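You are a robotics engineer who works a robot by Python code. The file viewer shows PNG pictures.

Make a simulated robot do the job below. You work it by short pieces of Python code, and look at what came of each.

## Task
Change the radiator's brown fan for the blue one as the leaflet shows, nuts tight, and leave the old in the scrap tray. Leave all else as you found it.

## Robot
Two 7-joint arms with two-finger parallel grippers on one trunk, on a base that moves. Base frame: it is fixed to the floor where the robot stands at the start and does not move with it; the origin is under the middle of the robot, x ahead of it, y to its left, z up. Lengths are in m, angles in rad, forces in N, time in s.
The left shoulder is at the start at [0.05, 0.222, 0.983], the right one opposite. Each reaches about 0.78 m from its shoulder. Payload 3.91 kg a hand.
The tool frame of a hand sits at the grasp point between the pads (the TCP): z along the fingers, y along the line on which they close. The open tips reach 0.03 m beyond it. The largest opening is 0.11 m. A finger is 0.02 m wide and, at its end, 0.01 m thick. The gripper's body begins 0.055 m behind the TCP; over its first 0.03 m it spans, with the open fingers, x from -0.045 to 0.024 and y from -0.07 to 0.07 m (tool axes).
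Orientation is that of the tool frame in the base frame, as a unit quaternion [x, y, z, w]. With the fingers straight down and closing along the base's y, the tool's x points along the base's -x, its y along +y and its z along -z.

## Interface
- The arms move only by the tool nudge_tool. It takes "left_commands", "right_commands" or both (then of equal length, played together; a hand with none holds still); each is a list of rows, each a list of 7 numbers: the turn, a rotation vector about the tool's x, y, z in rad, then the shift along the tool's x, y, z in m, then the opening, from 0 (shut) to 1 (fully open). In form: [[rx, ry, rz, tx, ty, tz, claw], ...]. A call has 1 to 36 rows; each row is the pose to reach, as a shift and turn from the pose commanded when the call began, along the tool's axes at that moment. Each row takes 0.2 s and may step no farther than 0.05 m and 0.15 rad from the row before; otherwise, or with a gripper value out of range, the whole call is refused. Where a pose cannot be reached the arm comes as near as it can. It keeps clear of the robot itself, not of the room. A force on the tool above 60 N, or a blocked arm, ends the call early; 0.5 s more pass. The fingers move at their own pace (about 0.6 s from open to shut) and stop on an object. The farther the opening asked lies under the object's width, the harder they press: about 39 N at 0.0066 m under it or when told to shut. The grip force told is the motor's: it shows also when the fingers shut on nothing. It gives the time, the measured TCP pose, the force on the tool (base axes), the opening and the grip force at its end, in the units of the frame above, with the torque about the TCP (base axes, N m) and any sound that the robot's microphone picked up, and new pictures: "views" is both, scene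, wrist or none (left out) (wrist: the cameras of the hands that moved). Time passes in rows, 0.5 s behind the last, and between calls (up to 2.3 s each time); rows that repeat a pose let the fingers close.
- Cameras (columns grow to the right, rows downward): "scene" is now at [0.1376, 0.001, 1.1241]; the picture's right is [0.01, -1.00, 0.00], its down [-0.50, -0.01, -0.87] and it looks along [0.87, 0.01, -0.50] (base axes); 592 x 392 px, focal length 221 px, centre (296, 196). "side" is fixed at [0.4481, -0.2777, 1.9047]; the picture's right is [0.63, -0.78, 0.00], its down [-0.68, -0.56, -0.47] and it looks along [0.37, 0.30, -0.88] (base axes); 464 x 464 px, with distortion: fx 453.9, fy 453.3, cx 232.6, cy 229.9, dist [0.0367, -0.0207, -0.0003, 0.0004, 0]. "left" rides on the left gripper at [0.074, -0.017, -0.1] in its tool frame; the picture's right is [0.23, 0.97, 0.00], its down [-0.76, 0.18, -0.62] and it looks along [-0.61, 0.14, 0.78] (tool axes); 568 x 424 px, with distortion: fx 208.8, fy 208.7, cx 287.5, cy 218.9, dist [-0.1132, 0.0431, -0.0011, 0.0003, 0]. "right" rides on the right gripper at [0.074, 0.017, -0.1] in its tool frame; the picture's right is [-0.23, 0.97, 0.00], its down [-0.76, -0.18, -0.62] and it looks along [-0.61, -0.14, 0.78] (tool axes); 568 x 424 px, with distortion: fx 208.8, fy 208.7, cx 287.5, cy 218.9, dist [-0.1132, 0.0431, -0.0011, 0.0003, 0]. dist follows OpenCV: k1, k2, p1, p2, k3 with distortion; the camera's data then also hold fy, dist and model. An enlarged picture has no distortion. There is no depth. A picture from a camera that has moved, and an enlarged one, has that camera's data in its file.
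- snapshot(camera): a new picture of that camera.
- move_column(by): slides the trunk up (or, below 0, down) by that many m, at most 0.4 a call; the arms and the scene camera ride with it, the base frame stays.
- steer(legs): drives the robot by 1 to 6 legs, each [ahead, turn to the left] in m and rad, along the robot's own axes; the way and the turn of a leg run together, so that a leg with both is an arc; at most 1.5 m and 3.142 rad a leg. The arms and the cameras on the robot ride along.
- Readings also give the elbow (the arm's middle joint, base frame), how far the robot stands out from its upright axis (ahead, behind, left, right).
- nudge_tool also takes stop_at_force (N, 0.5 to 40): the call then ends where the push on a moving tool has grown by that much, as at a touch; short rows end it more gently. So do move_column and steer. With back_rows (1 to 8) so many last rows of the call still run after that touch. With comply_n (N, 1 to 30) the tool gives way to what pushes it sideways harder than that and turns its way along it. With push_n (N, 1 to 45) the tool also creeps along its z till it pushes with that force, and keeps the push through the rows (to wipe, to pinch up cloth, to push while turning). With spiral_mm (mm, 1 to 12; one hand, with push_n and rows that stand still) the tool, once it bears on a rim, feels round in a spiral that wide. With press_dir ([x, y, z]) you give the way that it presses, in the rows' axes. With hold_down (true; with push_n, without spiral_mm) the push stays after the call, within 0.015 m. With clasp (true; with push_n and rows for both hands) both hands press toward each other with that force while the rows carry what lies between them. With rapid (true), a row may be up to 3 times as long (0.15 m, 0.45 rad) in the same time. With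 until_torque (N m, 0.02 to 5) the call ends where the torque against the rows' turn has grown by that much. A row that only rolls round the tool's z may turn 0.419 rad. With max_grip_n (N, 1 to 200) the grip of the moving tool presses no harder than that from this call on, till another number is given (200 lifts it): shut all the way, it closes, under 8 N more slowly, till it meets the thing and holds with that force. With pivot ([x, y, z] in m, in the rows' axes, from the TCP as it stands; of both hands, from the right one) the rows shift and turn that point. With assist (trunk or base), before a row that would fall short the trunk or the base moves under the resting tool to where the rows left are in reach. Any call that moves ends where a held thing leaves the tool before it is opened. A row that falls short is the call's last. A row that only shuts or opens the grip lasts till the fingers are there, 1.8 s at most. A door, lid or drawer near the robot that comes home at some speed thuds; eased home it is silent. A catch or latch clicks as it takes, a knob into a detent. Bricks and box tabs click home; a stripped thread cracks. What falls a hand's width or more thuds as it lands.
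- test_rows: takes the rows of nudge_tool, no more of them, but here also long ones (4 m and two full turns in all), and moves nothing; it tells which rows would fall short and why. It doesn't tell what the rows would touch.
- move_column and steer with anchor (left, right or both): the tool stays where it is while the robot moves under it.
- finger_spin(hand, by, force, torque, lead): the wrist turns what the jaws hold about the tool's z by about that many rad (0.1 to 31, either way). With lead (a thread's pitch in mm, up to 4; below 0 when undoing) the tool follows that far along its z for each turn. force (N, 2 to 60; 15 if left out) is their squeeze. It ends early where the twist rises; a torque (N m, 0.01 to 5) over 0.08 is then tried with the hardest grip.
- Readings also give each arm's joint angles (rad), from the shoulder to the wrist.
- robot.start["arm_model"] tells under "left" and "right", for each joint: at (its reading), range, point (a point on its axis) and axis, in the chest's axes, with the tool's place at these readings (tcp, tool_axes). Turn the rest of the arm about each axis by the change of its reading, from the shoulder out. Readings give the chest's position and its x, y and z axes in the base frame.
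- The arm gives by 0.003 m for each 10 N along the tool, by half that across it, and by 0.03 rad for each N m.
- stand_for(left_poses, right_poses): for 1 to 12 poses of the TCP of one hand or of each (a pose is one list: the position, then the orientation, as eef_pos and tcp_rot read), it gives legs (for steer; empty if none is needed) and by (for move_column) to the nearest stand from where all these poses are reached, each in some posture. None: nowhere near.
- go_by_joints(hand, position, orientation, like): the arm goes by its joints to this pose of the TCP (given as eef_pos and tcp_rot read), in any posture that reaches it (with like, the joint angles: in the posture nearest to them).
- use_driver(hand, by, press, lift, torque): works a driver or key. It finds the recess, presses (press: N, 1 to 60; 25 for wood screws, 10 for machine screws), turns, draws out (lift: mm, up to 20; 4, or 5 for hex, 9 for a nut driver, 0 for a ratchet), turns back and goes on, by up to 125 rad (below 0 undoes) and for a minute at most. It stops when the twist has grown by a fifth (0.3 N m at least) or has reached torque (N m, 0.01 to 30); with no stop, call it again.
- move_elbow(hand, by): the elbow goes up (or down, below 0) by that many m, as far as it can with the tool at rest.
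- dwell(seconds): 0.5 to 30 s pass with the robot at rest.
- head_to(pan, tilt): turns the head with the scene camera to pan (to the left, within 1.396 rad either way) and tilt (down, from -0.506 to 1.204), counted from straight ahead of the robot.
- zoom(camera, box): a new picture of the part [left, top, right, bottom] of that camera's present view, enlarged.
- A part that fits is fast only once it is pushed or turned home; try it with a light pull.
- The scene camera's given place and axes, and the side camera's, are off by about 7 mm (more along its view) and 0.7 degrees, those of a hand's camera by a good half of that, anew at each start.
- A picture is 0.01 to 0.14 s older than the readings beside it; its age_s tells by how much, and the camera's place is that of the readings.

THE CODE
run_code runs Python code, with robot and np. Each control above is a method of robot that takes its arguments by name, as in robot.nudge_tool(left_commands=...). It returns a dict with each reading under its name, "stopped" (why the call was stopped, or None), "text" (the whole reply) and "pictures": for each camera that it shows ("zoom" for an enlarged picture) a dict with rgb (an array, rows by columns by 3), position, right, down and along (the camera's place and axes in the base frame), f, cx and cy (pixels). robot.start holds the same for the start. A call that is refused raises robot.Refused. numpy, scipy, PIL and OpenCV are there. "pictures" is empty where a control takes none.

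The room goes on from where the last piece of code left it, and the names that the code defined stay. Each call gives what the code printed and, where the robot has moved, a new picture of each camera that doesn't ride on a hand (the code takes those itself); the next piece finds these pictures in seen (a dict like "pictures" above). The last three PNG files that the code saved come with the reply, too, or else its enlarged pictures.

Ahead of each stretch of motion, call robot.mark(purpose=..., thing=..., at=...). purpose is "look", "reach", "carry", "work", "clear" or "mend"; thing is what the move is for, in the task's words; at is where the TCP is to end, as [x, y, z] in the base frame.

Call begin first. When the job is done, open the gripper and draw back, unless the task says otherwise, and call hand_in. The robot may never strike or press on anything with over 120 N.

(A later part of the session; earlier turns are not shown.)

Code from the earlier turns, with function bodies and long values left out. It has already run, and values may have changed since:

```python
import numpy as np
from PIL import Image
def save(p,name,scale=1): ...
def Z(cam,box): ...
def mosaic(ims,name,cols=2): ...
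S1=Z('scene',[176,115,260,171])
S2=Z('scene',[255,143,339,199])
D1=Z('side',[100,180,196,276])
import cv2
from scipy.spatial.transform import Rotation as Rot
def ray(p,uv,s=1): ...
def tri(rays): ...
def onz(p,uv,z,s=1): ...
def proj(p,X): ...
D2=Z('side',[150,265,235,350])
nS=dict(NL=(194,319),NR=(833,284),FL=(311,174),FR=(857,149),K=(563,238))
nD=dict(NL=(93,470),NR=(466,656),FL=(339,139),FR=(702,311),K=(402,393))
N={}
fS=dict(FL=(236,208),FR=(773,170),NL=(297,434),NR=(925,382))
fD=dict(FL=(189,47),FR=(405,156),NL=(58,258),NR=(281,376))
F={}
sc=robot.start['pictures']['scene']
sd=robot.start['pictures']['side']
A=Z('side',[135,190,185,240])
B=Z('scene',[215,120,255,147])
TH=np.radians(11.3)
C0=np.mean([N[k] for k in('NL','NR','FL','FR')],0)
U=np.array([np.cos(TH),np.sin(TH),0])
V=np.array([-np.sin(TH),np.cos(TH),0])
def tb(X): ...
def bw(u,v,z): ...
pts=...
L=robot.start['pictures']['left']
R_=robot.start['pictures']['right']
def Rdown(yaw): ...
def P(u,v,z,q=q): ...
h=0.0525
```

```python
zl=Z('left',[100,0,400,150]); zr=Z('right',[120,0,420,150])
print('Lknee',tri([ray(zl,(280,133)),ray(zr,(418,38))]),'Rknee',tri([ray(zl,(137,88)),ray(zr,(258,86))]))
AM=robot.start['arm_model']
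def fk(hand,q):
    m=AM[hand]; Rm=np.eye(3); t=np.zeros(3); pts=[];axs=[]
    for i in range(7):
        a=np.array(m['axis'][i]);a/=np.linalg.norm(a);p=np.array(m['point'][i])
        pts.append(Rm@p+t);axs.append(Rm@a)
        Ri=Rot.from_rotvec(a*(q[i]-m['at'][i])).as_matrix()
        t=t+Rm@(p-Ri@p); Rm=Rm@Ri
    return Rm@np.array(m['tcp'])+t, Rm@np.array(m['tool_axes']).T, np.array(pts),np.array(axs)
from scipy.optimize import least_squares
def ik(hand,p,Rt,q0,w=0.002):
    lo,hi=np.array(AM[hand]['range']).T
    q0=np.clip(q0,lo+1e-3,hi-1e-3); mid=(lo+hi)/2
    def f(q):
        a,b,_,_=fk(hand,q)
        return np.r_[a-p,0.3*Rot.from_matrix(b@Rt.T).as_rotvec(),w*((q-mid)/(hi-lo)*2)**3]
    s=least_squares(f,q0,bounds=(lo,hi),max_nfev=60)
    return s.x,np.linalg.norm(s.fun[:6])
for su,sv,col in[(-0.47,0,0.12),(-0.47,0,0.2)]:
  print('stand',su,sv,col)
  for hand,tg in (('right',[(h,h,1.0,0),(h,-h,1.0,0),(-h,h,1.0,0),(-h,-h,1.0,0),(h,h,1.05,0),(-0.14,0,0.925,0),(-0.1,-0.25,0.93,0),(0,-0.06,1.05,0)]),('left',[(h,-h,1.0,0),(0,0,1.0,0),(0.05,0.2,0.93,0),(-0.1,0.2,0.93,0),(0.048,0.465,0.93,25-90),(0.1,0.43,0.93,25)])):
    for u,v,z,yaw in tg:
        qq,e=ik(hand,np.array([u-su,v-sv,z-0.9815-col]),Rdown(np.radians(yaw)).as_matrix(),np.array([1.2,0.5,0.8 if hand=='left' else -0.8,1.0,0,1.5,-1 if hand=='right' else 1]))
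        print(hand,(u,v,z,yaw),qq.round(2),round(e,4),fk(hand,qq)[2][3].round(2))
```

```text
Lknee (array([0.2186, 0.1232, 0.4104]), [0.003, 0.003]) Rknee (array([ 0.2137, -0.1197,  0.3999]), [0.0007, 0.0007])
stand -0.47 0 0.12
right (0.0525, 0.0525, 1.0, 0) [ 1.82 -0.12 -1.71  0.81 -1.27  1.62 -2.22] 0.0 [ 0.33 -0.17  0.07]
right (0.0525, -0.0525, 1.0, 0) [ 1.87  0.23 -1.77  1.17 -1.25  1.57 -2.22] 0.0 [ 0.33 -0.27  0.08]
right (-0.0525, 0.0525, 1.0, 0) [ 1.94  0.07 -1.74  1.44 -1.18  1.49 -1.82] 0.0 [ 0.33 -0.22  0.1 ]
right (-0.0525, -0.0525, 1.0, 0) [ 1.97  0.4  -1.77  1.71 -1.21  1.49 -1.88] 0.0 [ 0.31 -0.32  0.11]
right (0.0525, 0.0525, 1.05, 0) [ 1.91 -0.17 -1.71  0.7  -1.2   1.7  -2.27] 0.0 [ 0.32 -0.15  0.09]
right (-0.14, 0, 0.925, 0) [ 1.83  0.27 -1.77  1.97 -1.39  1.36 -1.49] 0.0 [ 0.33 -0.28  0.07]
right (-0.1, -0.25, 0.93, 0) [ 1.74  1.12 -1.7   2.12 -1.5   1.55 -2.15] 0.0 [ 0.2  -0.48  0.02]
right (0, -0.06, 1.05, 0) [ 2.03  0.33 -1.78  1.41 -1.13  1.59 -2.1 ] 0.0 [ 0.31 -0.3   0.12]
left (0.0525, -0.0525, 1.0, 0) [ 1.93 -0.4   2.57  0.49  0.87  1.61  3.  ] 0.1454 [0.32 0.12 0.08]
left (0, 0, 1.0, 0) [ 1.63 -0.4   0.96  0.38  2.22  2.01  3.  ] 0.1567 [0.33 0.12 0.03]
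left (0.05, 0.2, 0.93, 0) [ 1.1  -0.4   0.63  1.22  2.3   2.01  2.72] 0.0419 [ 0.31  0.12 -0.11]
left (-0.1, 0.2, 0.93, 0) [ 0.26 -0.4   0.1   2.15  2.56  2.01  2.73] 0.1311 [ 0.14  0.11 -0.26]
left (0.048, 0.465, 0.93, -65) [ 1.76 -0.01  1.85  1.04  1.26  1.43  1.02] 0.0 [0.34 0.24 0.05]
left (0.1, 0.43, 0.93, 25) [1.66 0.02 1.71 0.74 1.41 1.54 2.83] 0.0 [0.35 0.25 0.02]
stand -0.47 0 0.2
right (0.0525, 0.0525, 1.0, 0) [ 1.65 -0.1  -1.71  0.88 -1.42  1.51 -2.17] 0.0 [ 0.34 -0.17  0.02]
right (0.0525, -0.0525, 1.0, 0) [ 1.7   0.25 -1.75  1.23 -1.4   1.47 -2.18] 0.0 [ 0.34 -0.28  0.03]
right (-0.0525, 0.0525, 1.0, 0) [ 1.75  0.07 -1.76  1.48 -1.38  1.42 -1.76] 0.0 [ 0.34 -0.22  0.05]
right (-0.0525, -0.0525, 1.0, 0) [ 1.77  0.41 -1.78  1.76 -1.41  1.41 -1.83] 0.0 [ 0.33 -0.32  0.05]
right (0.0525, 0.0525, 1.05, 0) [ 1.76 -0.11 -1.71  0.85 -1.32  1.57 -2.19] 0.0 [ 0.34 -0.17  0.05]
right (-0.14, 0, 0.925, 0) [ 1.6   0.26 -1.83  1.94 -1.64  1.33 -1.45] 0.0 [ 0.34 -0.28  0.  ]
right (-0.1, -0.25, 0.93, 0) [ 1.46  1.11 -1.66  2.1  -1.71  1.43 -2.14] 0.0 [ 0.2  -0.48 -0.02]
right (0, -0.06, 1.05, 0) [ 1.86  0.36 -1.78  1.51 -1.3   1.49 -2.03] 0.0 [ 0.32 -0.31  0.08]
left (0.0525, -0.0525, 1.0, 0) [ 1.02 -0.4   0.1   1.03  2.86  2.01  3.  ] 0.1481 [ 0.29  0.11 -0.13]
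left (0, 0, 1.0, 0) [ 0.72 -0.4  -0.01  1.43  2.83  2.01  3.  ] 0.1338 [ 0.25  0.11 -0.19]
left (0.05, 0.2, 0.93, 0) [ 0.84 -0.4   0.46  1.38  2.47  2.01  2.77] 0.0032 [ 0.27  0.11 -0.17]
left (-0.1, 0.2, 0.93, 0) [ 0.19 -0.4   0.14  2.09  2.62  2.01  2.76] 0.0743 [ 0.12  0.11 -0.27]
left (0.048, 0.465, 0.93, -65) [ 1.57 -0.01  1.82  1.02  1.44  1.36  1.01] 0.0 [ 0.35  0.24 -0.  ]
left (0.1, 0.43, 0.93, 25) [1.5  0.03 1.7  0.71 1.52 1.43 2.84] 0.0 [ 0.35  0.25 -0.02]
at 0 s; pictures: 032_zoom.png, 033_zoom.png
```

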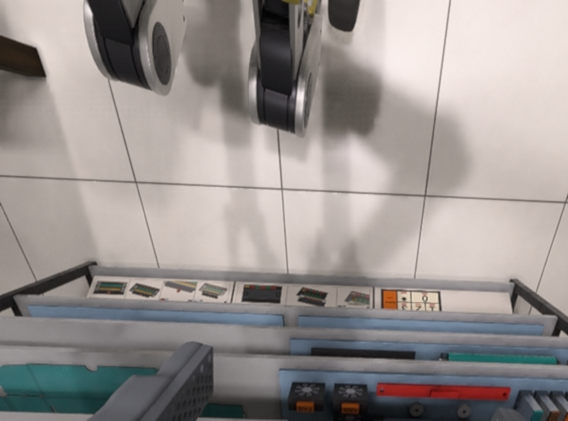

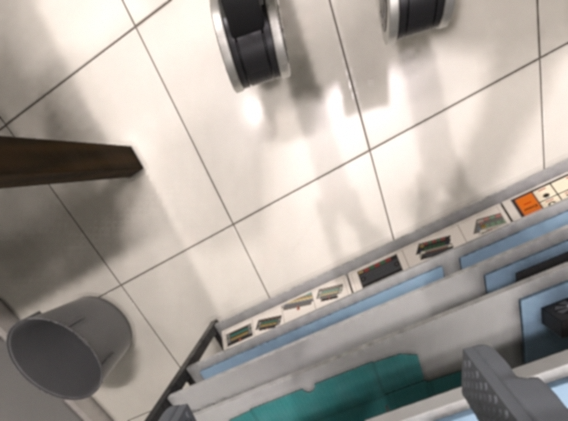

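```python
D3=Z('side',[153,268,231,346]); D4=Z('side',[103,186,181,264]); D5=Z('side',[125,200,203,278])
print('table leg',onz(R_,(192,63),0.0))
tgt=bw(-0.46,0.02,0)
def run(legs):
    x=y=t=0
    for d,a in legs:
        c=d*np.sinc(a/2/np.pi); x+=c*np.cos(t+a/2);y+=c*np.sin(t+a/2);t+=a
    return np.array([x,y,t])
s=least_squares(lambda p:run([[p[0],p[1]],[p[0],TH-p[1]]])[:2]-tgt[:2],[0.15,0.8]).x
legs=[[float(s[0]),float(s[1])],[float(s[0]),float(TH-s[1])]];print(legs,run(legs))
robot.mark(purpose='reach',thing='radiator',at=[float(x) for x in bw(-0.063,-0.047,1.272)])
r=robot.move_column(by=0.17); print(r['text'])
zl=Z('left',[100,0,400,150]); zr=Z('right',[120,0,420,150]); mosaic([zl,zr],'a.png')
```

```text
table leg [ 0.2177 -0.4971  0.    ]
[[0.15407649236416895, 0.9098695054075657], [0.15407649236416895, -0.7126472999322064]] [0.262  0.1447 0.1972]
t: 2.6
left_eef_pos: [0.2917, 0.2787, 1.3361]
left_tcp_rot: [0.0, 1.0, 0.0, 0.002]
left_force: [0.0, 0.2, -0.4]
left_moment: [0.0, 0.01, -0.01]
left_gripper_width: 0.1097
left_gripper_force: 0.1
left_joint angles: [-0.024, 2.44, 0.714, 1.543, -0.59, 2.009, -2.581]
left_elbow: [0.0706, 0.4043, 1.3849]
right_eef_pos: [0.3982, -0.0672, 1.2716]
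right_tcp_rot: [0.0, 1.0, -0.001, 0.0]
right_force: [0.6, 0.5, -0.1]
right_moment: [0.05, -0.01, 0.0]
right_gripper_width: 0.1099
right_gripper_force: 0.0
right_joint angles: [2.222, 0.311, -1.452, 1.299, -1.011, 2.007, -1.988]
right_elbow: [0.2796, -0.2939, 1.3303]
trunk travel left (down, up): [-0.395, 0.087]
robot x, y, heading: [-0.0028, -0.0019, 0.001]
stands out: [0.443, 0.293, 0.479, 0.36]
chest position: [0.0003, 0.0003, 1.1527]
chest axes: [[1.0, 0.0, -0.0001], [0.0, 1.0, -0.0001], [0.0001, 0.0001, 1.0]]
head pan, tilt: [0.01, 0.524]
at 3 s; pictures: scene, side, a.png
```

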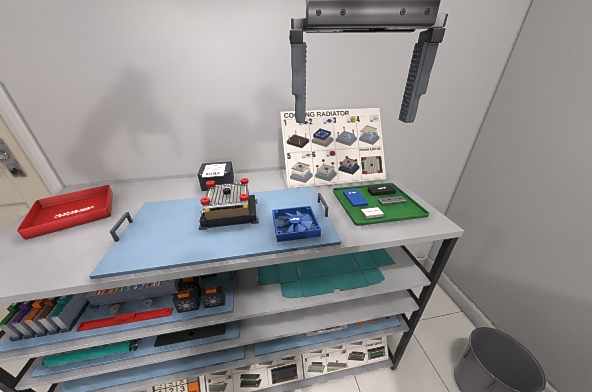

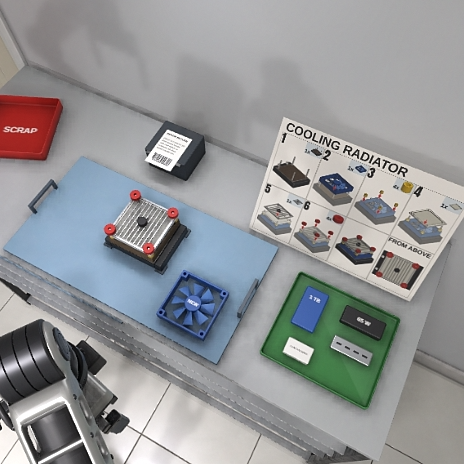

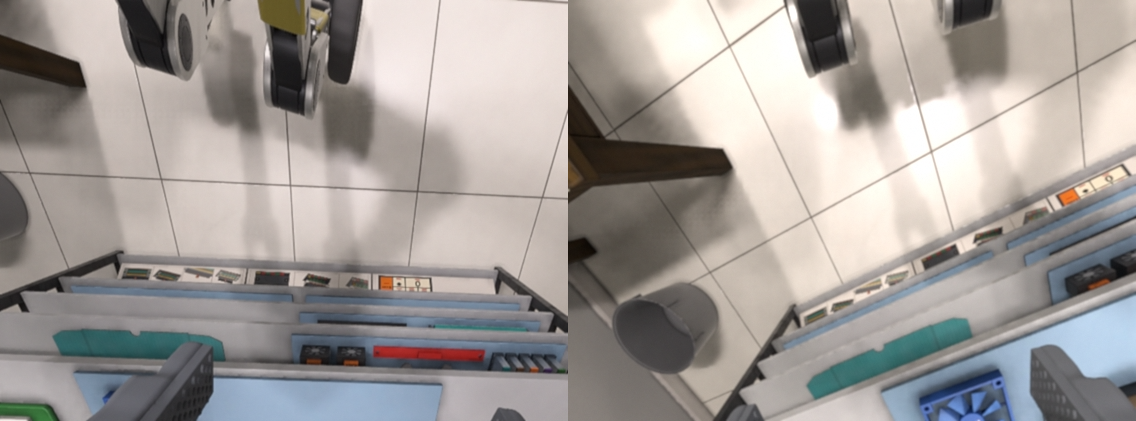

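```python
print('Lknee',tri([ray(zl,(292,115)),ray(zr,(402,30))]),'wheel',onz(zl,(340,82),0.1))
S3=Z('scene',[180,170,278,235]); S4=Z('scene',[250,190,348,255]); T1=Z('scene',[10,175,130,254])
sc2=seen['scene']
r=robot.steer(legs=legs); print(r['text'])
r=robot.head_to(pan=0.0,tilt=0.8); print(r['text'])
save(T1,'b.png',1.5)
mosaic([robot.snapshot(camera='left')['pictures']['left'],robot.snapshot(camera='right')['pictures']['right']],'a.png')
```

```text
Lknee (array([0.185 , 0.124 , 0.4569]), [0.0051, 0.0051]) wheel [0.0752 0.1847 0.1   ]
t: 11.1
left_eef_pos: [0.4013, 0.502, 1.3372]
left_tcp_rot: [-0.181, 0.983, 0.0, 0.0]
left_force: [0.7, -0.1, -0.4]
left_moment: [0.04, -0.03, 0.02]
left_gripper_width: 0.1097
left_gripper_force: 0.0
left_joint angles: [-0.026, 2.442, 0.716, 1.539, -0.59, 2.011, -2.581]
left_elbow: [0.1479, 0.5382, 1.3874]
right_eef_pos: [0.6228, 0.2158, 1.2712]
right_tcp_rot: [-0.181, 0.983, 0.001, 0.0]
right_force: [-0.7, -0.1, 0.1]
right_moment: [0.0, -0.01, -0.01]
right_gripper_width: 0.1099
right_gripper_force: 0.0
right_joint angles: [2.222, 0.311, -1.45, 1.299, -1.011, 2.009, -1.986]
right_elbow: [0.5912, -0.0386, 1.3317]
trunk travel left (down, up): [-0.395, 0.088]
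robot x, y, heading: [0.2288, 0.1329, 0.366]
stands out: [0.443, 0.293, 0.478, 0.36]
chest position: [0.2275, 0.1368, 1.1526]
chest axes: [[0.9341, 0.3569, 0.0], [-0.3569, 0.9341, 0.0], [0.0, 0.0, 1.0]]
head pan, tilt: [0.01, 0.524]
stops so far: 1
stopped in leg 2: the robot was blocked (the scanner: something stands in the base's way); the commanded pose is now the measured one
t: 12.3
left_eef_pos: [0.4013, 0.502, 1.3372]
left_tcp_rot: [-0.181, 0.983, 0.0, 0.0]
left_force: [-0.4, 0.9, -0.2]
left_moment: [-0.01, -0.03, 0.0]
left_gripper_width: 0.1097
left_gripper_force: 0.2
left_joint angles: [-0.026, 2.442, 0.716, 1.539, -0.59, 2.011, -2.581]
left_elbow: [0.1479, 0.5382, 1.3874]
right_eef_pos: [0.6228, 0.2158, 1.2712]
right_tcp_rot: [-0.181, 0.983, 0.001, 0.0]
right_force: [0.6, -0.1, -0.3]
right_moment: [0.04, 0.01, 0.0]
right_gripper_width: 0.1099
right_gripper_force: 0.1
right_joint angles: [2.222, 0.311, -1.45, 1.299, -1.011, 2.009, -1.986]
right_elbow: [0.5912, -0.0386, 1.3317]
trunk travel left (down, up): [-0.395, 0.088]
robot x, y, heading: [0.2288, 0.1329, 0.366]
stands out: [0.443, 0.293, 0.478, 0.36]
chest position: [0.2275, 0.1368, 1.1526]
chest axes: [[0.9341, 0.3569, 0.0], [-0.3569, 0.9341, 0.0], [0.0, 0.0, 1.0]]
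head pan, tilt: [0.0, 0.798]
stops so far: 1
at 12 s; pictures: scene, side, b.png, a.png
```

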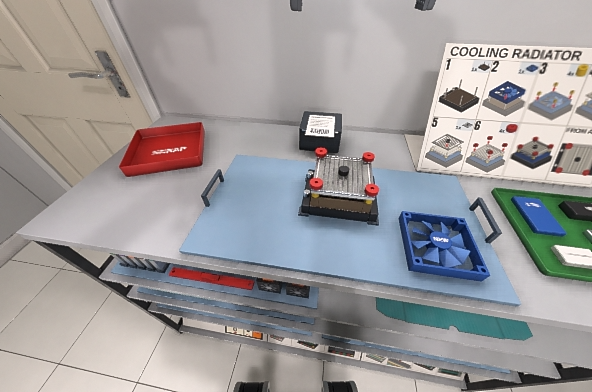

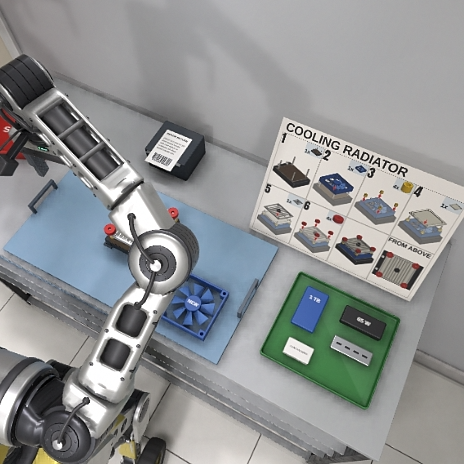

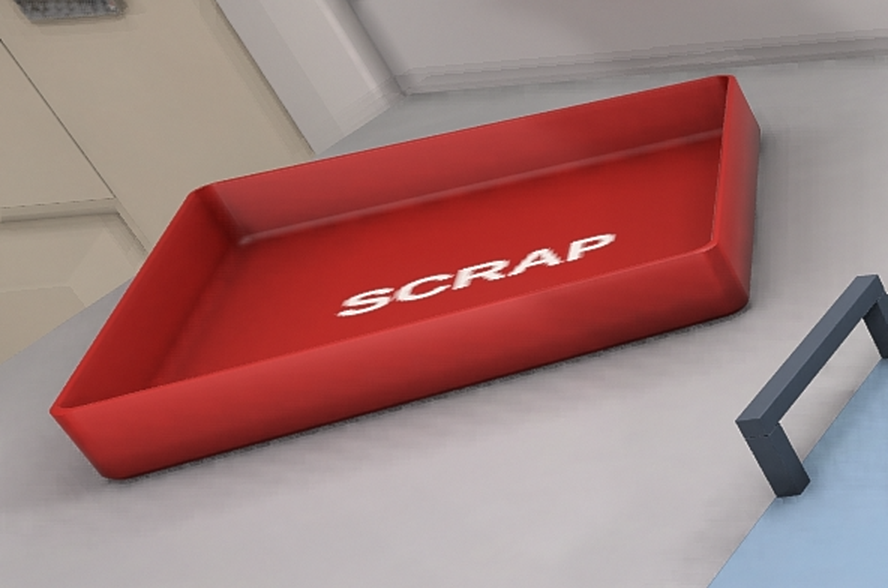

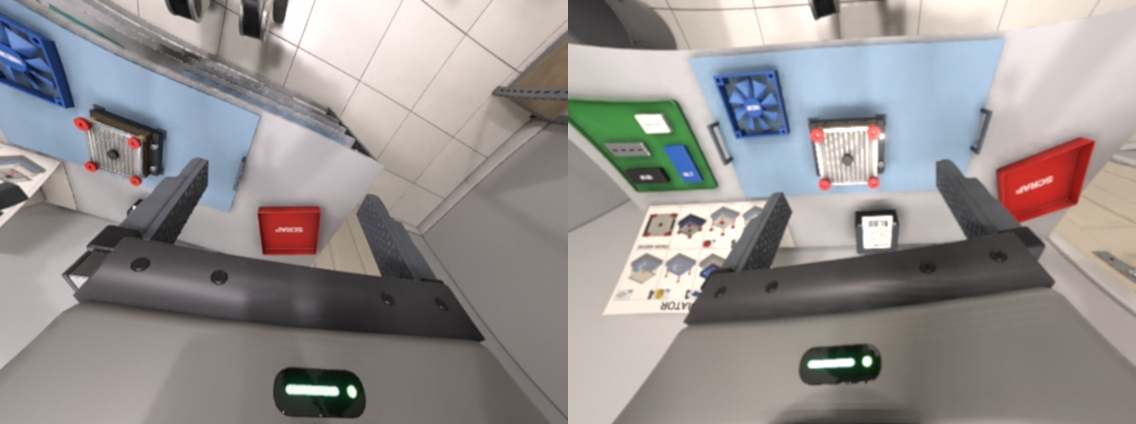

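```python
print({k:r[k] for k in ('right_eef_pos','right_tcp_rot','left_eef_pos','left_tcp_rot')})
CAMS={'scene':(592,392),'side':(464,464),'left':(568,424),'right':(568,424)}
def snap(c): return robot.snapshot(camera=c)['pictures'][c]
def ZA(cam,X,half,base=None):
    """zoom on world point X, half = half-width in native px"""
    base=base or snap(cam); W,H=CAMS[cam]
    u,v=proj(base,X)[0]; hw=half; hh=half*H/W
    u=np.clip(u,hw,W-hw); v=np.clip(v,hh,H-hh)
    p=Z(cam,[int(round(u-hw)),int(round(v-hh)),int(round(u+hw)),int(round(v+hh))]); p['cam']=cam; return p
Fc=np.mean(list(F.values()),0)
S5=ZA('scene',C0-[0,0,0.02],62); S6=ZA('scene',Fc,58); R1=ZA('right',C0-[0,0,0.01],60); R2=ZA('right',Fc,60); L1=ZA('left',C0,66)
mosaic([S5,S6,R1,R2,L1,S3],'a.png')
```

```text
{'right_eef_pos': [0.6228, 0.2158, 1.2712], 'right_tcp_rot': [-0.181, 0.983, 0.001, 0.0], 'left_eef_pos': [0.4013, 0.502, 1.3372], 'left_tcp_rot': [-0.181, 0.983, 0.0, 0.0]}
at 12 s; pictures: a.png
```

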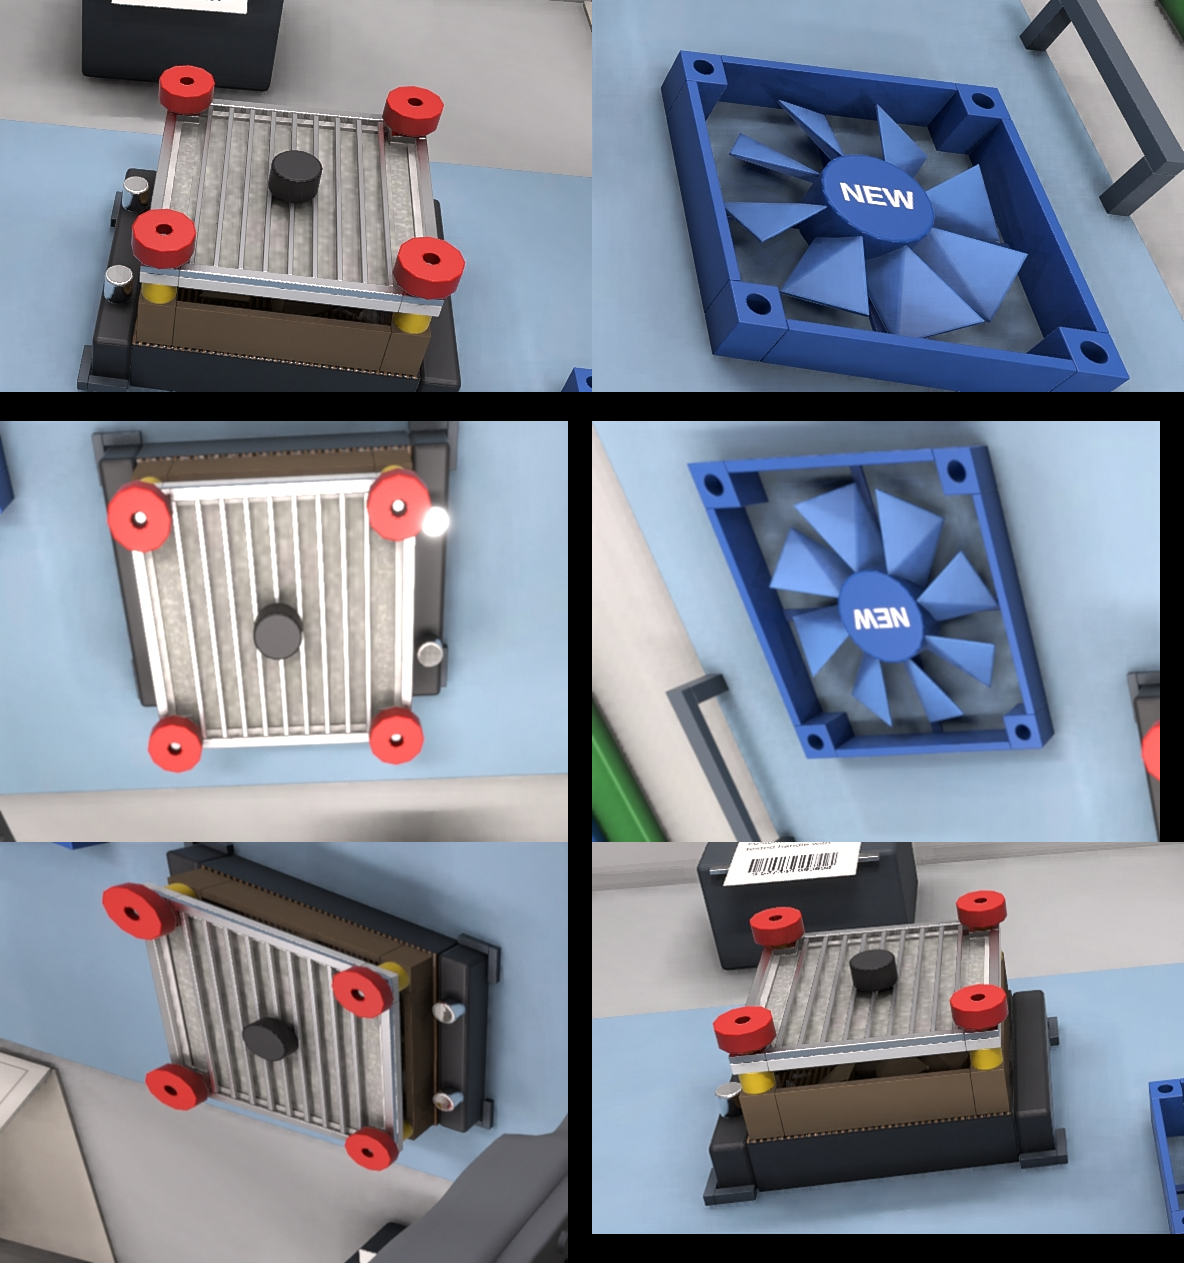

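```python
from scipy import ndimage as ndi
def hole(p,uv,col,rad=22):
    """centre of the hole in a bright red / blue face near uv"""
    im=np.asarray(p['rgb']).astype(float); u,v=int(round(uv[0])),int(round(uv[1]))
    u0,v0=max(u-rad,0),max(v-rad,0); w=im[v0:v+rad+1,u0:u+rad+1]
    w=cv2.resize(w,None,fx=4,fy=4,interpolation=cv2.INTER_CUBIC)
    s=w[...,0]-w[...,1:].mean(2) if col=='r' else w[...,2]-0.6*w[...,0]
    cy_,cx_=int((v-v0+.5)*4),int((u-u0+.5)*4)
    yy,xx=np.mgrid[:s.shape[0],:s.shape[1]]; d=np.hypot(yy-cy_,xx-cx_)
    hi=np.percentile(s[d<rad*3],70)
    m=s<hi*0.75
    lab,n=ndi.label(m); c=lab[(d<10)&m]
    if len(c)==0: return None
    mm=ndi.binary_fill_holes(lab==np.bincount(c).argmax())
    if mm[0].any() or mm[-1].any() or mm[:,0].any() or mm[:,-1].any(): return None
    cn=cv2.convexHull(np.argwhere(mm)[:,::-1].astype(np.int32)); M=cv2.moments(cn)
    return np.array([u0+(M['m10']/M['m00']+.5)/4,v0+(M['m01']/M['m00']+.5)/4])  # pixel-edge coordinates
SG=dict(NL=(-1,1),NR=(-1,-1),FL=(1,1),FR=(1,-1))
OBS=[] # (pic,cam,posekey,point,uv,sigma px)
def add(p,cam,key,name,uv,sig=0.6): OBS.append((p,cam,key,name,np.array(uv,float),sig))
def addh(p,cam,key,pre,d,col,s=1,rad=22):
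    for k,uv in d.items():
        if k not in SG: continue
        g=np.array(uv)/s; c=hole(p,g,col,rad)
        if c is None or np.linalg.norm(c-g)>4: print('manual',cam,key,pre,k,c); add(p,cam,key,pre+k,g,1.2)
        else: add(p,cam,key,pre+k,c)
addh(S1,'scene','s0','n',nS,'r',2); addh(D1,'side','d','n',nD,'r',2); addh(S2,'scene','s0','f',fS,'b',2); addh(D2,'side','d','f',fD,'b')
addh(S5,'scene','s2','n',dict(FL=(187,81),FR=(415,102),NL=(163,229),NR=(431,259)),'r')
addh(S6,'scene','s2','f',dict(FL=(703-592,67),FR=(983-592,101),NL=(758-592,304),NR=(1094-592,352)),'b')
addh(R1,'right','r2','n',dict(NR=(139,517-421),NL=(398,505-421),FR=(175,747-421),FL=(396,739-421)),'r')
addh(R2,'right','r2','f',dict(NR=(714-592,484-421),NL=(956-592,471-421),FR=(816-592,741-421),FL=(1023-592,732-421)),'b')
addh(L1,'left','l2','n',dict(NR=(131,913-842),NL=(360,995-842),FR=(171,1090-842),FL=(368,1153-842)),'r')
addh(S3,'scene','s1','n',dict(FL=(775-592,918-842),FR=(981-592,900-842),NL=(742-592,1020-842),NR=(977-592,997-842)),'r')
PAR=dict(cx=(C0[0],1),cy=(C0[1],1),th=(TH,1),zn=(0.983,1),hp=(0.0525,0.0002),fx=(Fc[0],1),fy=(Fc[1],1),fth=(TH,1),zf=(0.918,1))
def point(name,g):
    if name[0] in 'nf' and name[1:] in SG:
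        a,b=SG[name[1:]]; x,y,t,z=(g['cx'],g['cy'],g['th'],g['zn']) if name[0]=='n' else (g['fx'],g['fy'],g['fth'],g['zf'])
        return np.array([x+g['hp']*(a*np.cos(t)-b*np.sin(t)),y+g['hp']*(a*np.sin(t)+b*np.cos(t)),z])
    return np.array([g[name+'.x'],g[name+'.y'],g[name+'.z']])
def corr(p,e):
    M=np.array([p['right'],p['down'],p['along']]).T; uu,_,vv=np.linalg.svd(M); M=uu@vv
    M2=M@Rot.from_rotvec(e[3:]).as_matrix(); q=dict(p); q['position']=np.array(p['position'])+M@e[:3]
    q['right'],q['down'],q['along']=M2.T; return q
CAL={};PE={}
def BA(verbose=True):
    global G
    cams=sorted({o[1] for o in OBS}); keys=sorted({o[2] for o in OBS if o[1]!='side'}); names=list(PAR)
    sg=np.r_[[PAR[n][1] for n in names],np.concatenate([[.005,.005,.008,.009,.009,.009] if c in('scene','side') else [.003,.003,.004,.005,.005,.005] for c in cams]),np.tile([.0007]*3+[.0012]*3,len(keys))]
    x0=np.r_[[PAR[n][0] for n in names],np.zeros(6*(len(cams)+len(keys)))]
    def un(x):
        g=dict(zip(names,x)); k=len(names)
        return g,{c:x[k+6*i:k+6*i+6] for i,c in enumerate(cams)},{c:x[k+6*(len(cams)+i):k+6*(len(cams)+i)+6] for i,c in enumerate(keys)}
    def f(x):
        g,ce,pe=un(x); res=[];cache={}
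        for p,c,key,name,uv,sig in OBS:
            if id(p) not in cache: cache[id(p)]=corr(p,ce[c]+pe.get(key,0))
            res.append((proj(cache[id(p)],point(name,g))[0]-uv)/sig)
        return np.r_[np.concatenate(res),(x-x0)/sg]
    s=least_squares(f,x0,x_scale=np.minimum(sg,0.01),loss='soft_l1',f_scale=2.0,max_nfev=25)
    G,ce,pe=un(s.x); CAL.update(ce);PE.update(pe)
    sd_=np.sqrt(np.diag(np.linalg.inv(s.jac.T@s.jac)))
    if verbose:
        print({n:(round(float(G[n]),4),round(float(e),4)) for n,e in zip(names,sd_)})
        for c in cams: print(c,ce[c],sd_[len(names)+6*cams.index(c):][:6])
        rr=s.fun[:2*len(OBS)].reshape(-1,2); print('rms',np.sqrt((rr**2).mean()),[(o[2],o[3],x.round(1)) for o,x in zip(OBS,rr) if abs(x).max()>2.5])
BA()
```

```text
{'cx': (0.7137, 0.0022), 'cy': (0.2109, 0.0022), 'th': (0.1905, 0.0028), 'zn': (0.9828, 0.0024), 'hp': (0.0525, 0.0001), 'fx': (0.6514, 0.0023), 'fy': (0.0054, 0.0023), 'fth': (0.1906, 0.0029), 'zf': (0.917, 0.0024)}
left [ 0.001  -0.0002  0.0021  0.0001  0.0028  0.0021] [0.0021 0.0022 0.0026 0.0032 0.0033 0.0031]
right [-0.0012  0.0011 -0.0031 -0.0003  0.0045 -0.0087] [0.0021 0.002  0.0024 0.0028 0.003  0.0027]
scene [ 0.0023  0.0005 -0.0036 -0.0051  0.003   0.0084] [0.002  0.0021 0.0023 0.0013 0.0024 0.002 ]
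side [-0.0015  0.0019  0.0018 -0.0029  0.0007  0.0054] [0.0036 0.0036 0.0032 0.0034 0.0035 0.0028]
rms 0.16328812523208877 []
at 12 s; pictures: none, as the robot has not moved
```

```python
from scipy.spatial.transform import Slerp
def setframe():
    global TH,C0,U,V
    TH=G['th'];C0=np.array([G['cx'],G['cy'],G['zn']]);U=np.array([np.cos(TH),np.sin(TH),0]);V=np.array([-np.sin(TH),np.cos(TH),0])
setframe()
def RY(deg): return Rdown(TH+np.radians(deg))
def yawof(R): x=R.as_matrix()[:,0]; return (np.degrees(np.arctan2(-x[1],-x[0])-TH)+180)%360-180
CMD={h_:[np.array(r[h_+'_eef_pos']),Rdown(0.3645)] for h_ in('left','right')}
CLAW={'left':1.0,'right':1.0}; LAST=r; LOG=[]
def path(hand,wps,v=0.04,w=0.125,blend=0.025,acc=0.34):
    """wps: (pos,rot,width[,speed m/row]) -> list of (pos,rot,claw)"""
    P_=[CMD[hand][0]];R2=[CMD[hand][1]];Cw=[CLAW[hand]];sp=[]
    for x in wps:
        P_.append(P_[-1] if x[0] is None else np.array(x[0],float));R2.append(R2[-1] if x[1] is None else x[1]);Cw.append(Cw[-1] if x[2] is None else x[2]/0.11);sp.append(x[3] if len(x)>3 else v)
    n=len(wps);P_=np.array(P_);sl=Slerp(np.arange(n+1),Rot.concatenate(R2));Ls=np.linalg.norm(np.diff(P_,axis=0),axis=1)
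    s=np.linspace(0,n,n*200+1);pos=np.stack([np.interp(s,np.arange(n+1),P_[:,k]) for k in range(3)],1)
    for i in range(1,n):
        if min(Ls[i-1],Ls[i])<1e-5: continue
        b=min(blend,0.45*Ls[i-1],0.45*Ls[i]);a0,a1=b/Ls[i-1],b/Ls[i]
        m=(s>i-a0)&(s<i+a1);t=np.where(s[m]<i,0.5+0.5*(s[m]-i)/a0,0.5+0.5*(s[m]-i)/a1)[:,None]
        pos[m]=(1-t)**2*(P_[i]+a0*(P_[i-1]-P_[i]))+2*t*(1-t)*P_[i]+t*t*(P_[i]+a1*(P_[i+1]-P_[i]))
    rot=sl(s);dp=np.linalg.norm(np.diff(pos,axis=0),axis=1);da=(rot[:-1].inv()*rot[1:]).magnitude()
    ds=np.maximum(np.maximum(dp/v,da/w),1e-7);lim=np.minimum(1,ds/np.maximum(dp/np.repeat(sp,200),1e-9))
    vel=lim.copy();vel[0]=min(vel[0],0.1);vel[-1]=min(vel[-1],0.1)
    for i in range(1,len(vel)): vel[i]=min(vel[i],np.sqrt(vel[i-1]**2+2*acc*ds[i]))
    for i in range(len(vel)-2,-1,-1): vel[i]=min(vel[i],np.sqrt(vel[i+1]**2+2*acc*0.7*ds[i]))
    T=np.r_[0,np.cumsum(ds/vel)];k=max(1,int(np.ceil(T[-1])));ss=np.interp(np.arange(1,k+1)/k*T[-1],T,s);ss[-1]=n
    return [(np.array([np.interp(x,s,pos[:,j]) for j in range(3)]),sl(x),float(np.interp(x,np.arange(n+1),Cw))) for x in ss]
def torows(hand,seq):
    p0,R0=CMD[hand]
    return [[float(x) for x in np.r_[(R0.inv()*R).as_rotvec(),R0.inv().apply(p-p0),np.clip(c,0,1)]] for p,R,c in seq]
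def meas(r,hand): return np.array(r[hand+'_eef_pos']),Rot.from_quat(r[hand+'_tcp_rot'])
def rep(r,hand):
    p,R=meas(r,hand); z=R.as_matrix()[:,2]
    print(hand,'t',r['t'],'uvz',tb(p),'yaw %.1f'%yawof(R),'tilt',np.array([z@U,z@V]).round(3),'err mm',((p-CMD[hand][0])@np.array([U,V,[0,0,1]]).T*1000).round(1),'F',(np.array(r[hand+'_force'])@np.array([U,V,[0,0,1]]).T).round(1),'M',r[hand+'_moment'],'w',r[hand+'_gripper_width'],'g',r[hand+'_gripper_force'],'j7',r[hand+'_joint angles'][6])
    ex=[l for l in r['text'].split('\n') if not l.startswith(('t:','left_','right_','trunk travel','robot x','stands out','chest','head pan','stops so far'))]
    if ex: print('   ',ex)
def play(seqs,**kw):
    global LAST
    n=max(len(s) for s in seqs.values()); seqs={h_:list(s)+[s[-1]]*(n-len(s)) for h_,s in seqs.items()}
    for i in range(0,n,36):
        r=robot.nudge_tool(**{h_+'_commands':torows(h_,s[i:i+36]) for h_,s in seqs.items()},**kw); LAST=r
        for h_,s in seqs.items():
            e=s[i:i+36][-1]; CLAW[h_]=e[2]
            CMD[h_]=list(meas(r,h_)) if r['stopped'] else [e[0],e[1]]
            LOG.append((h_,CMD[h_][0].copy(),meas(r,h_)[0],r['stopped'])); rep(r,h_)
        if r['stopped']: break
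    return r
def go(hand,wps,hold=0,pk={},**kw):
    s=path(hand,wps,**pk); return play({hand:s+[s[-1]]*hold},**kw)
def test(hand,wps,pk={}): print(robot.test_rows(**{hand+'_commands':torows(hand,path(hand,wps,**pk)[:36])})['text'])
def mark(purpose,thing,at): robot.mark(purpose=purpose,thing=thing,at=[round(float(x),4) for x in at])
wp=[(bw(-h,-h,1.045),RY(-90),0.045)]
test('right',wp)
mark('reach','near right nut',bw(-h,-h,1.002))
r=go('right',wp); print(r['right_joint angles'],r['chest position'])
w0=snap('right'); save(w0,'a.png',1.5)
S7=ZA('scene',bw(0,0,0.99),66); save(S7,'b.png',2)
```

```text
every row is in reach
right t 16.4 uvz [-0.0519 -0.0525  1.0453] yaw -90.0 tilt [-0.002 -0.001] err mm [ 0.6 -0.   0.3] F [-0.4  0.3 -0.2] M [0.01, 0.0, 0.03] w 0.0454 g 0.0 j7 -0.363
    ["right joints allow a turn about the tool's z of: [3.491, -2.618]"]
[2.203, 0.616, -2.094, 1.838, -1.103, 1.337, -0.363] [0.2264, 0.1362, 1.1516]
at 16 s; pictures: scene, side, a.png, b.png
```

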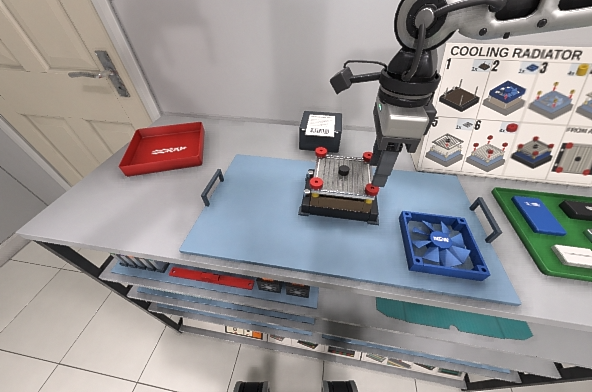

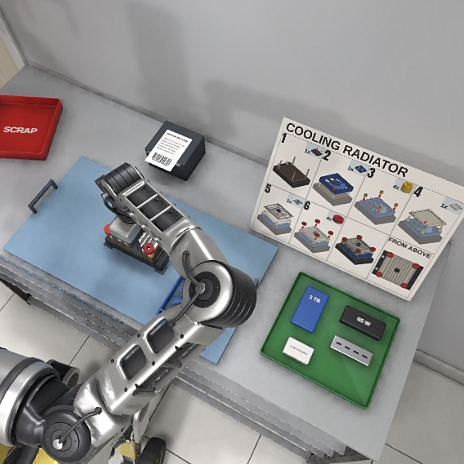

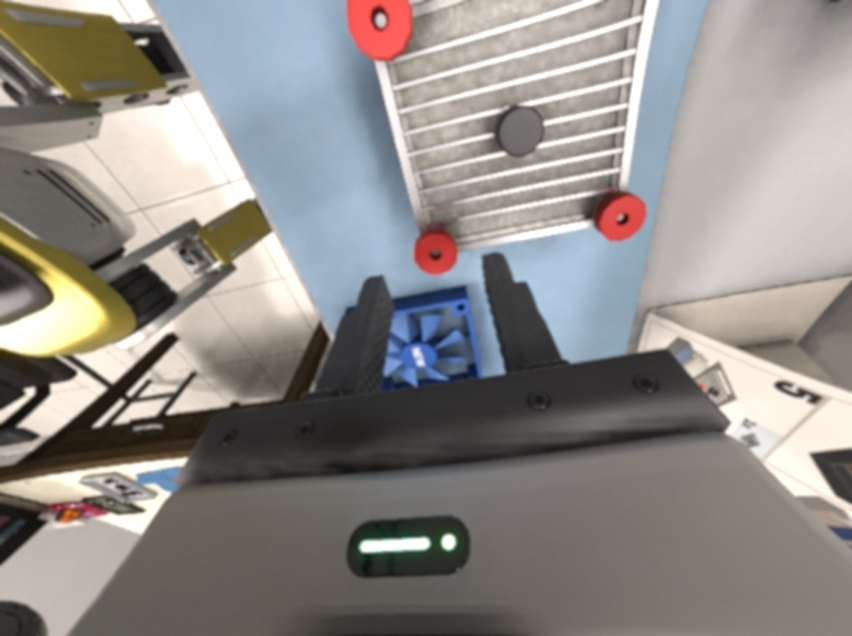

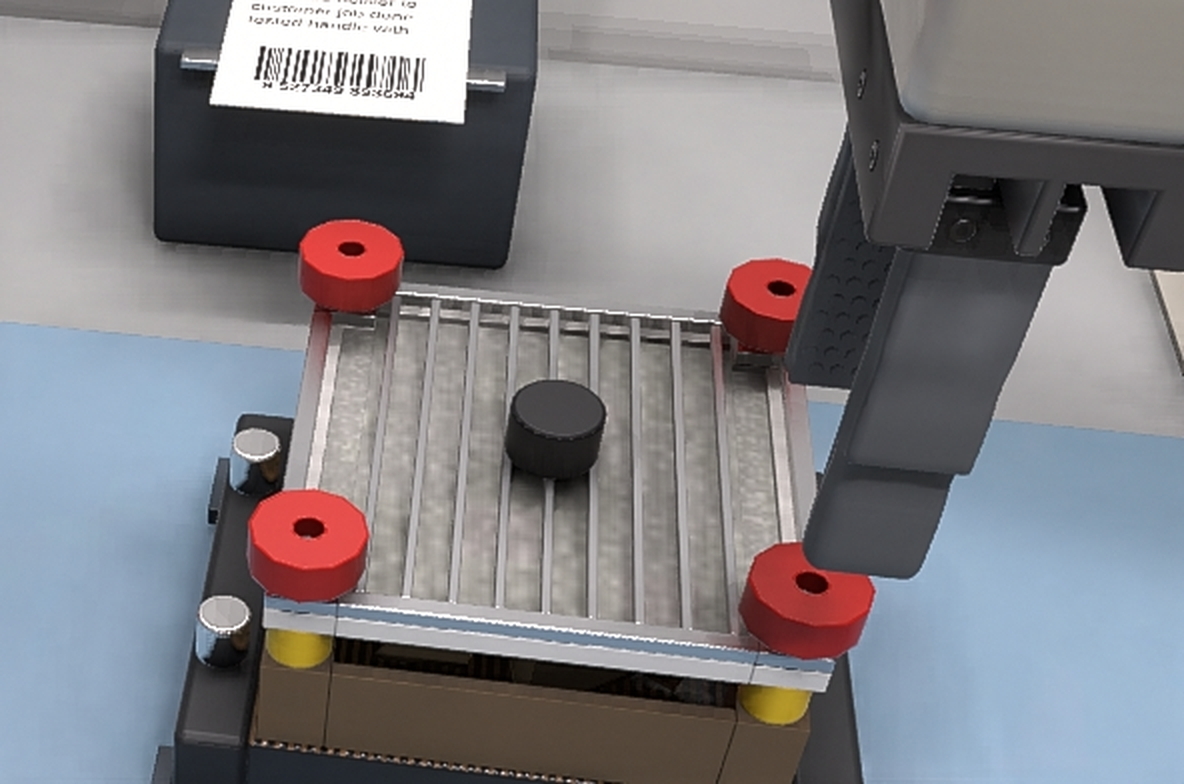

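```python
def cal(p,cam=None,key=None): cam=cam or p['cam']; return corr(p,CAL[cam]+(PE.get(key,0) if key else 0))
def autoadd(cam,key,names,half=48,rad=40):
    base=snap(cam); out=[]
    for nm in names:
        X=point(nm,G); p=ZA(cam,X,half,base); g=proj(cal(p),X)[0]
        im=np.asarray(p['rgb']).astype(float)
        # search near the prediction
        best=None
        for dx,dy in [(0,0)]+[(a,b) for a in(-8,0,8,-16,16) for b in(-8,0,8,-16,16)]:
            try: c=hole(p,g+[dx,dy],'r' if nm[0]=='n' else 'b',rad)
            except Exception: c=None
            if c is not None: best=c;break
        print(nm,g.round(1),None if best is None else best.round(1))
        if best is not None: add(p,cam,key,nm,best,0.8)
        a=np.asarray(p['rgb']).copy()
        if best is not None: cv2.circle(a,tuple(int(x) for x in best),2,(0,255,0),-1)
        out.append(a)
    return out
o=autoadd('right','r3',['nNR','nFR','nNL','fFL']); o+=autoadd('scene','s3',['nNR','nNL','nFL'],50,22)
mosaic(o,'a.png',3); BA()
def draw(p,segs,name=None,s=2,col=(0,255,0)):
    a=cv2.resize(np.asarray(p['rgb']),None,fx=s,fy=s,interpolation=cv2.INTER_CUBIC)
    for sg in segs:
        uv=proj(p,np.array(sg))*s-0.5
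        cv2.polylines(a,[(uv*16).astype(np.int32)],False,col,1,cv2.LINE_AA,4)
    if name: Image.fromarray(a).save(name)
    return a
def fingers(pos,R,w):
    out=[]
    for sgn in(-1,1):
        y0,y1=sgn*w/2,sgn*(w/2+0.01)
        for sg in ([(-.01,y0,0),(-.01,y0,.03),(.01,y0,.03),(.01,y0,0)],[(-.01,y0,.03),(-.01,y1,.03),(.01,y1,.03),(.01,y0,.03)]): out.append(pos+R.apply(sg))
    return out
pm,Rm=meas(r,'right'); tip=pm+Rm.apply([0,0,0.025])
a=draw(cal(ZA('right',tip,66)),fingers(pm,Rm,0.0452),'b.png'); b=draw(cal(ZA('scene',tip,50)),fingers(pm,Rm,0.0452),'c.png')
```

```text
nNR [286.5 210.6] [298.6 214.5]
nFR [268.3 221.3] [274.  227.1]
nNL [307.5  49.7] [330.8  69.2]
fFL [281.2 210.3] [288.9 211.4]
nNR [282.  183.2] [281.1 183.5]
nNL [281.6 188.3] [281.  188.7]
nFL [280.3 187.7] [279.6 187.8]
{'cx': (0.7142, 0.0008), 'cy': (0.2096, 0.0008), 'th': (0.1898, 0.0024), 'zn': (0.9822, 0.0022), 'hp': (0.0526, 0.0001), 'fx': (0.6518, 0.0009), 'fy': (0.0038, 0.0009), 'fth': (0.1901, 0.0025), 'zf': (0.9163, 0.0022)}
left [ 0.0005 -0.0004  0.002   0.0002  0.0022  0.0025] [0.0017 0.0021 0.0024 0.0031 0.0031 0.003 ]
right [-0.0027  0.0015 -0.0035 -0.0001  0.0049 -0.0085] [0.0009 0.0015 0.0018 0.0018 0.0022 0.0022]
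scene [ 0.0034  0.001  -0.0038 -0.0051  0.0035  0.0087] [0.0012 0.0018 0.0017 0.0013 0.0021 0.0017]
side [-0.0006  0.0024  0.0005 -0.0032  0.0015  0.0057] [0.0034 0.0035 0.0029 0.0033 0.0033 0.0025]
rms 0.2213214888035334 []
at 16 s; pictures: a.png, b.png, c.png
```

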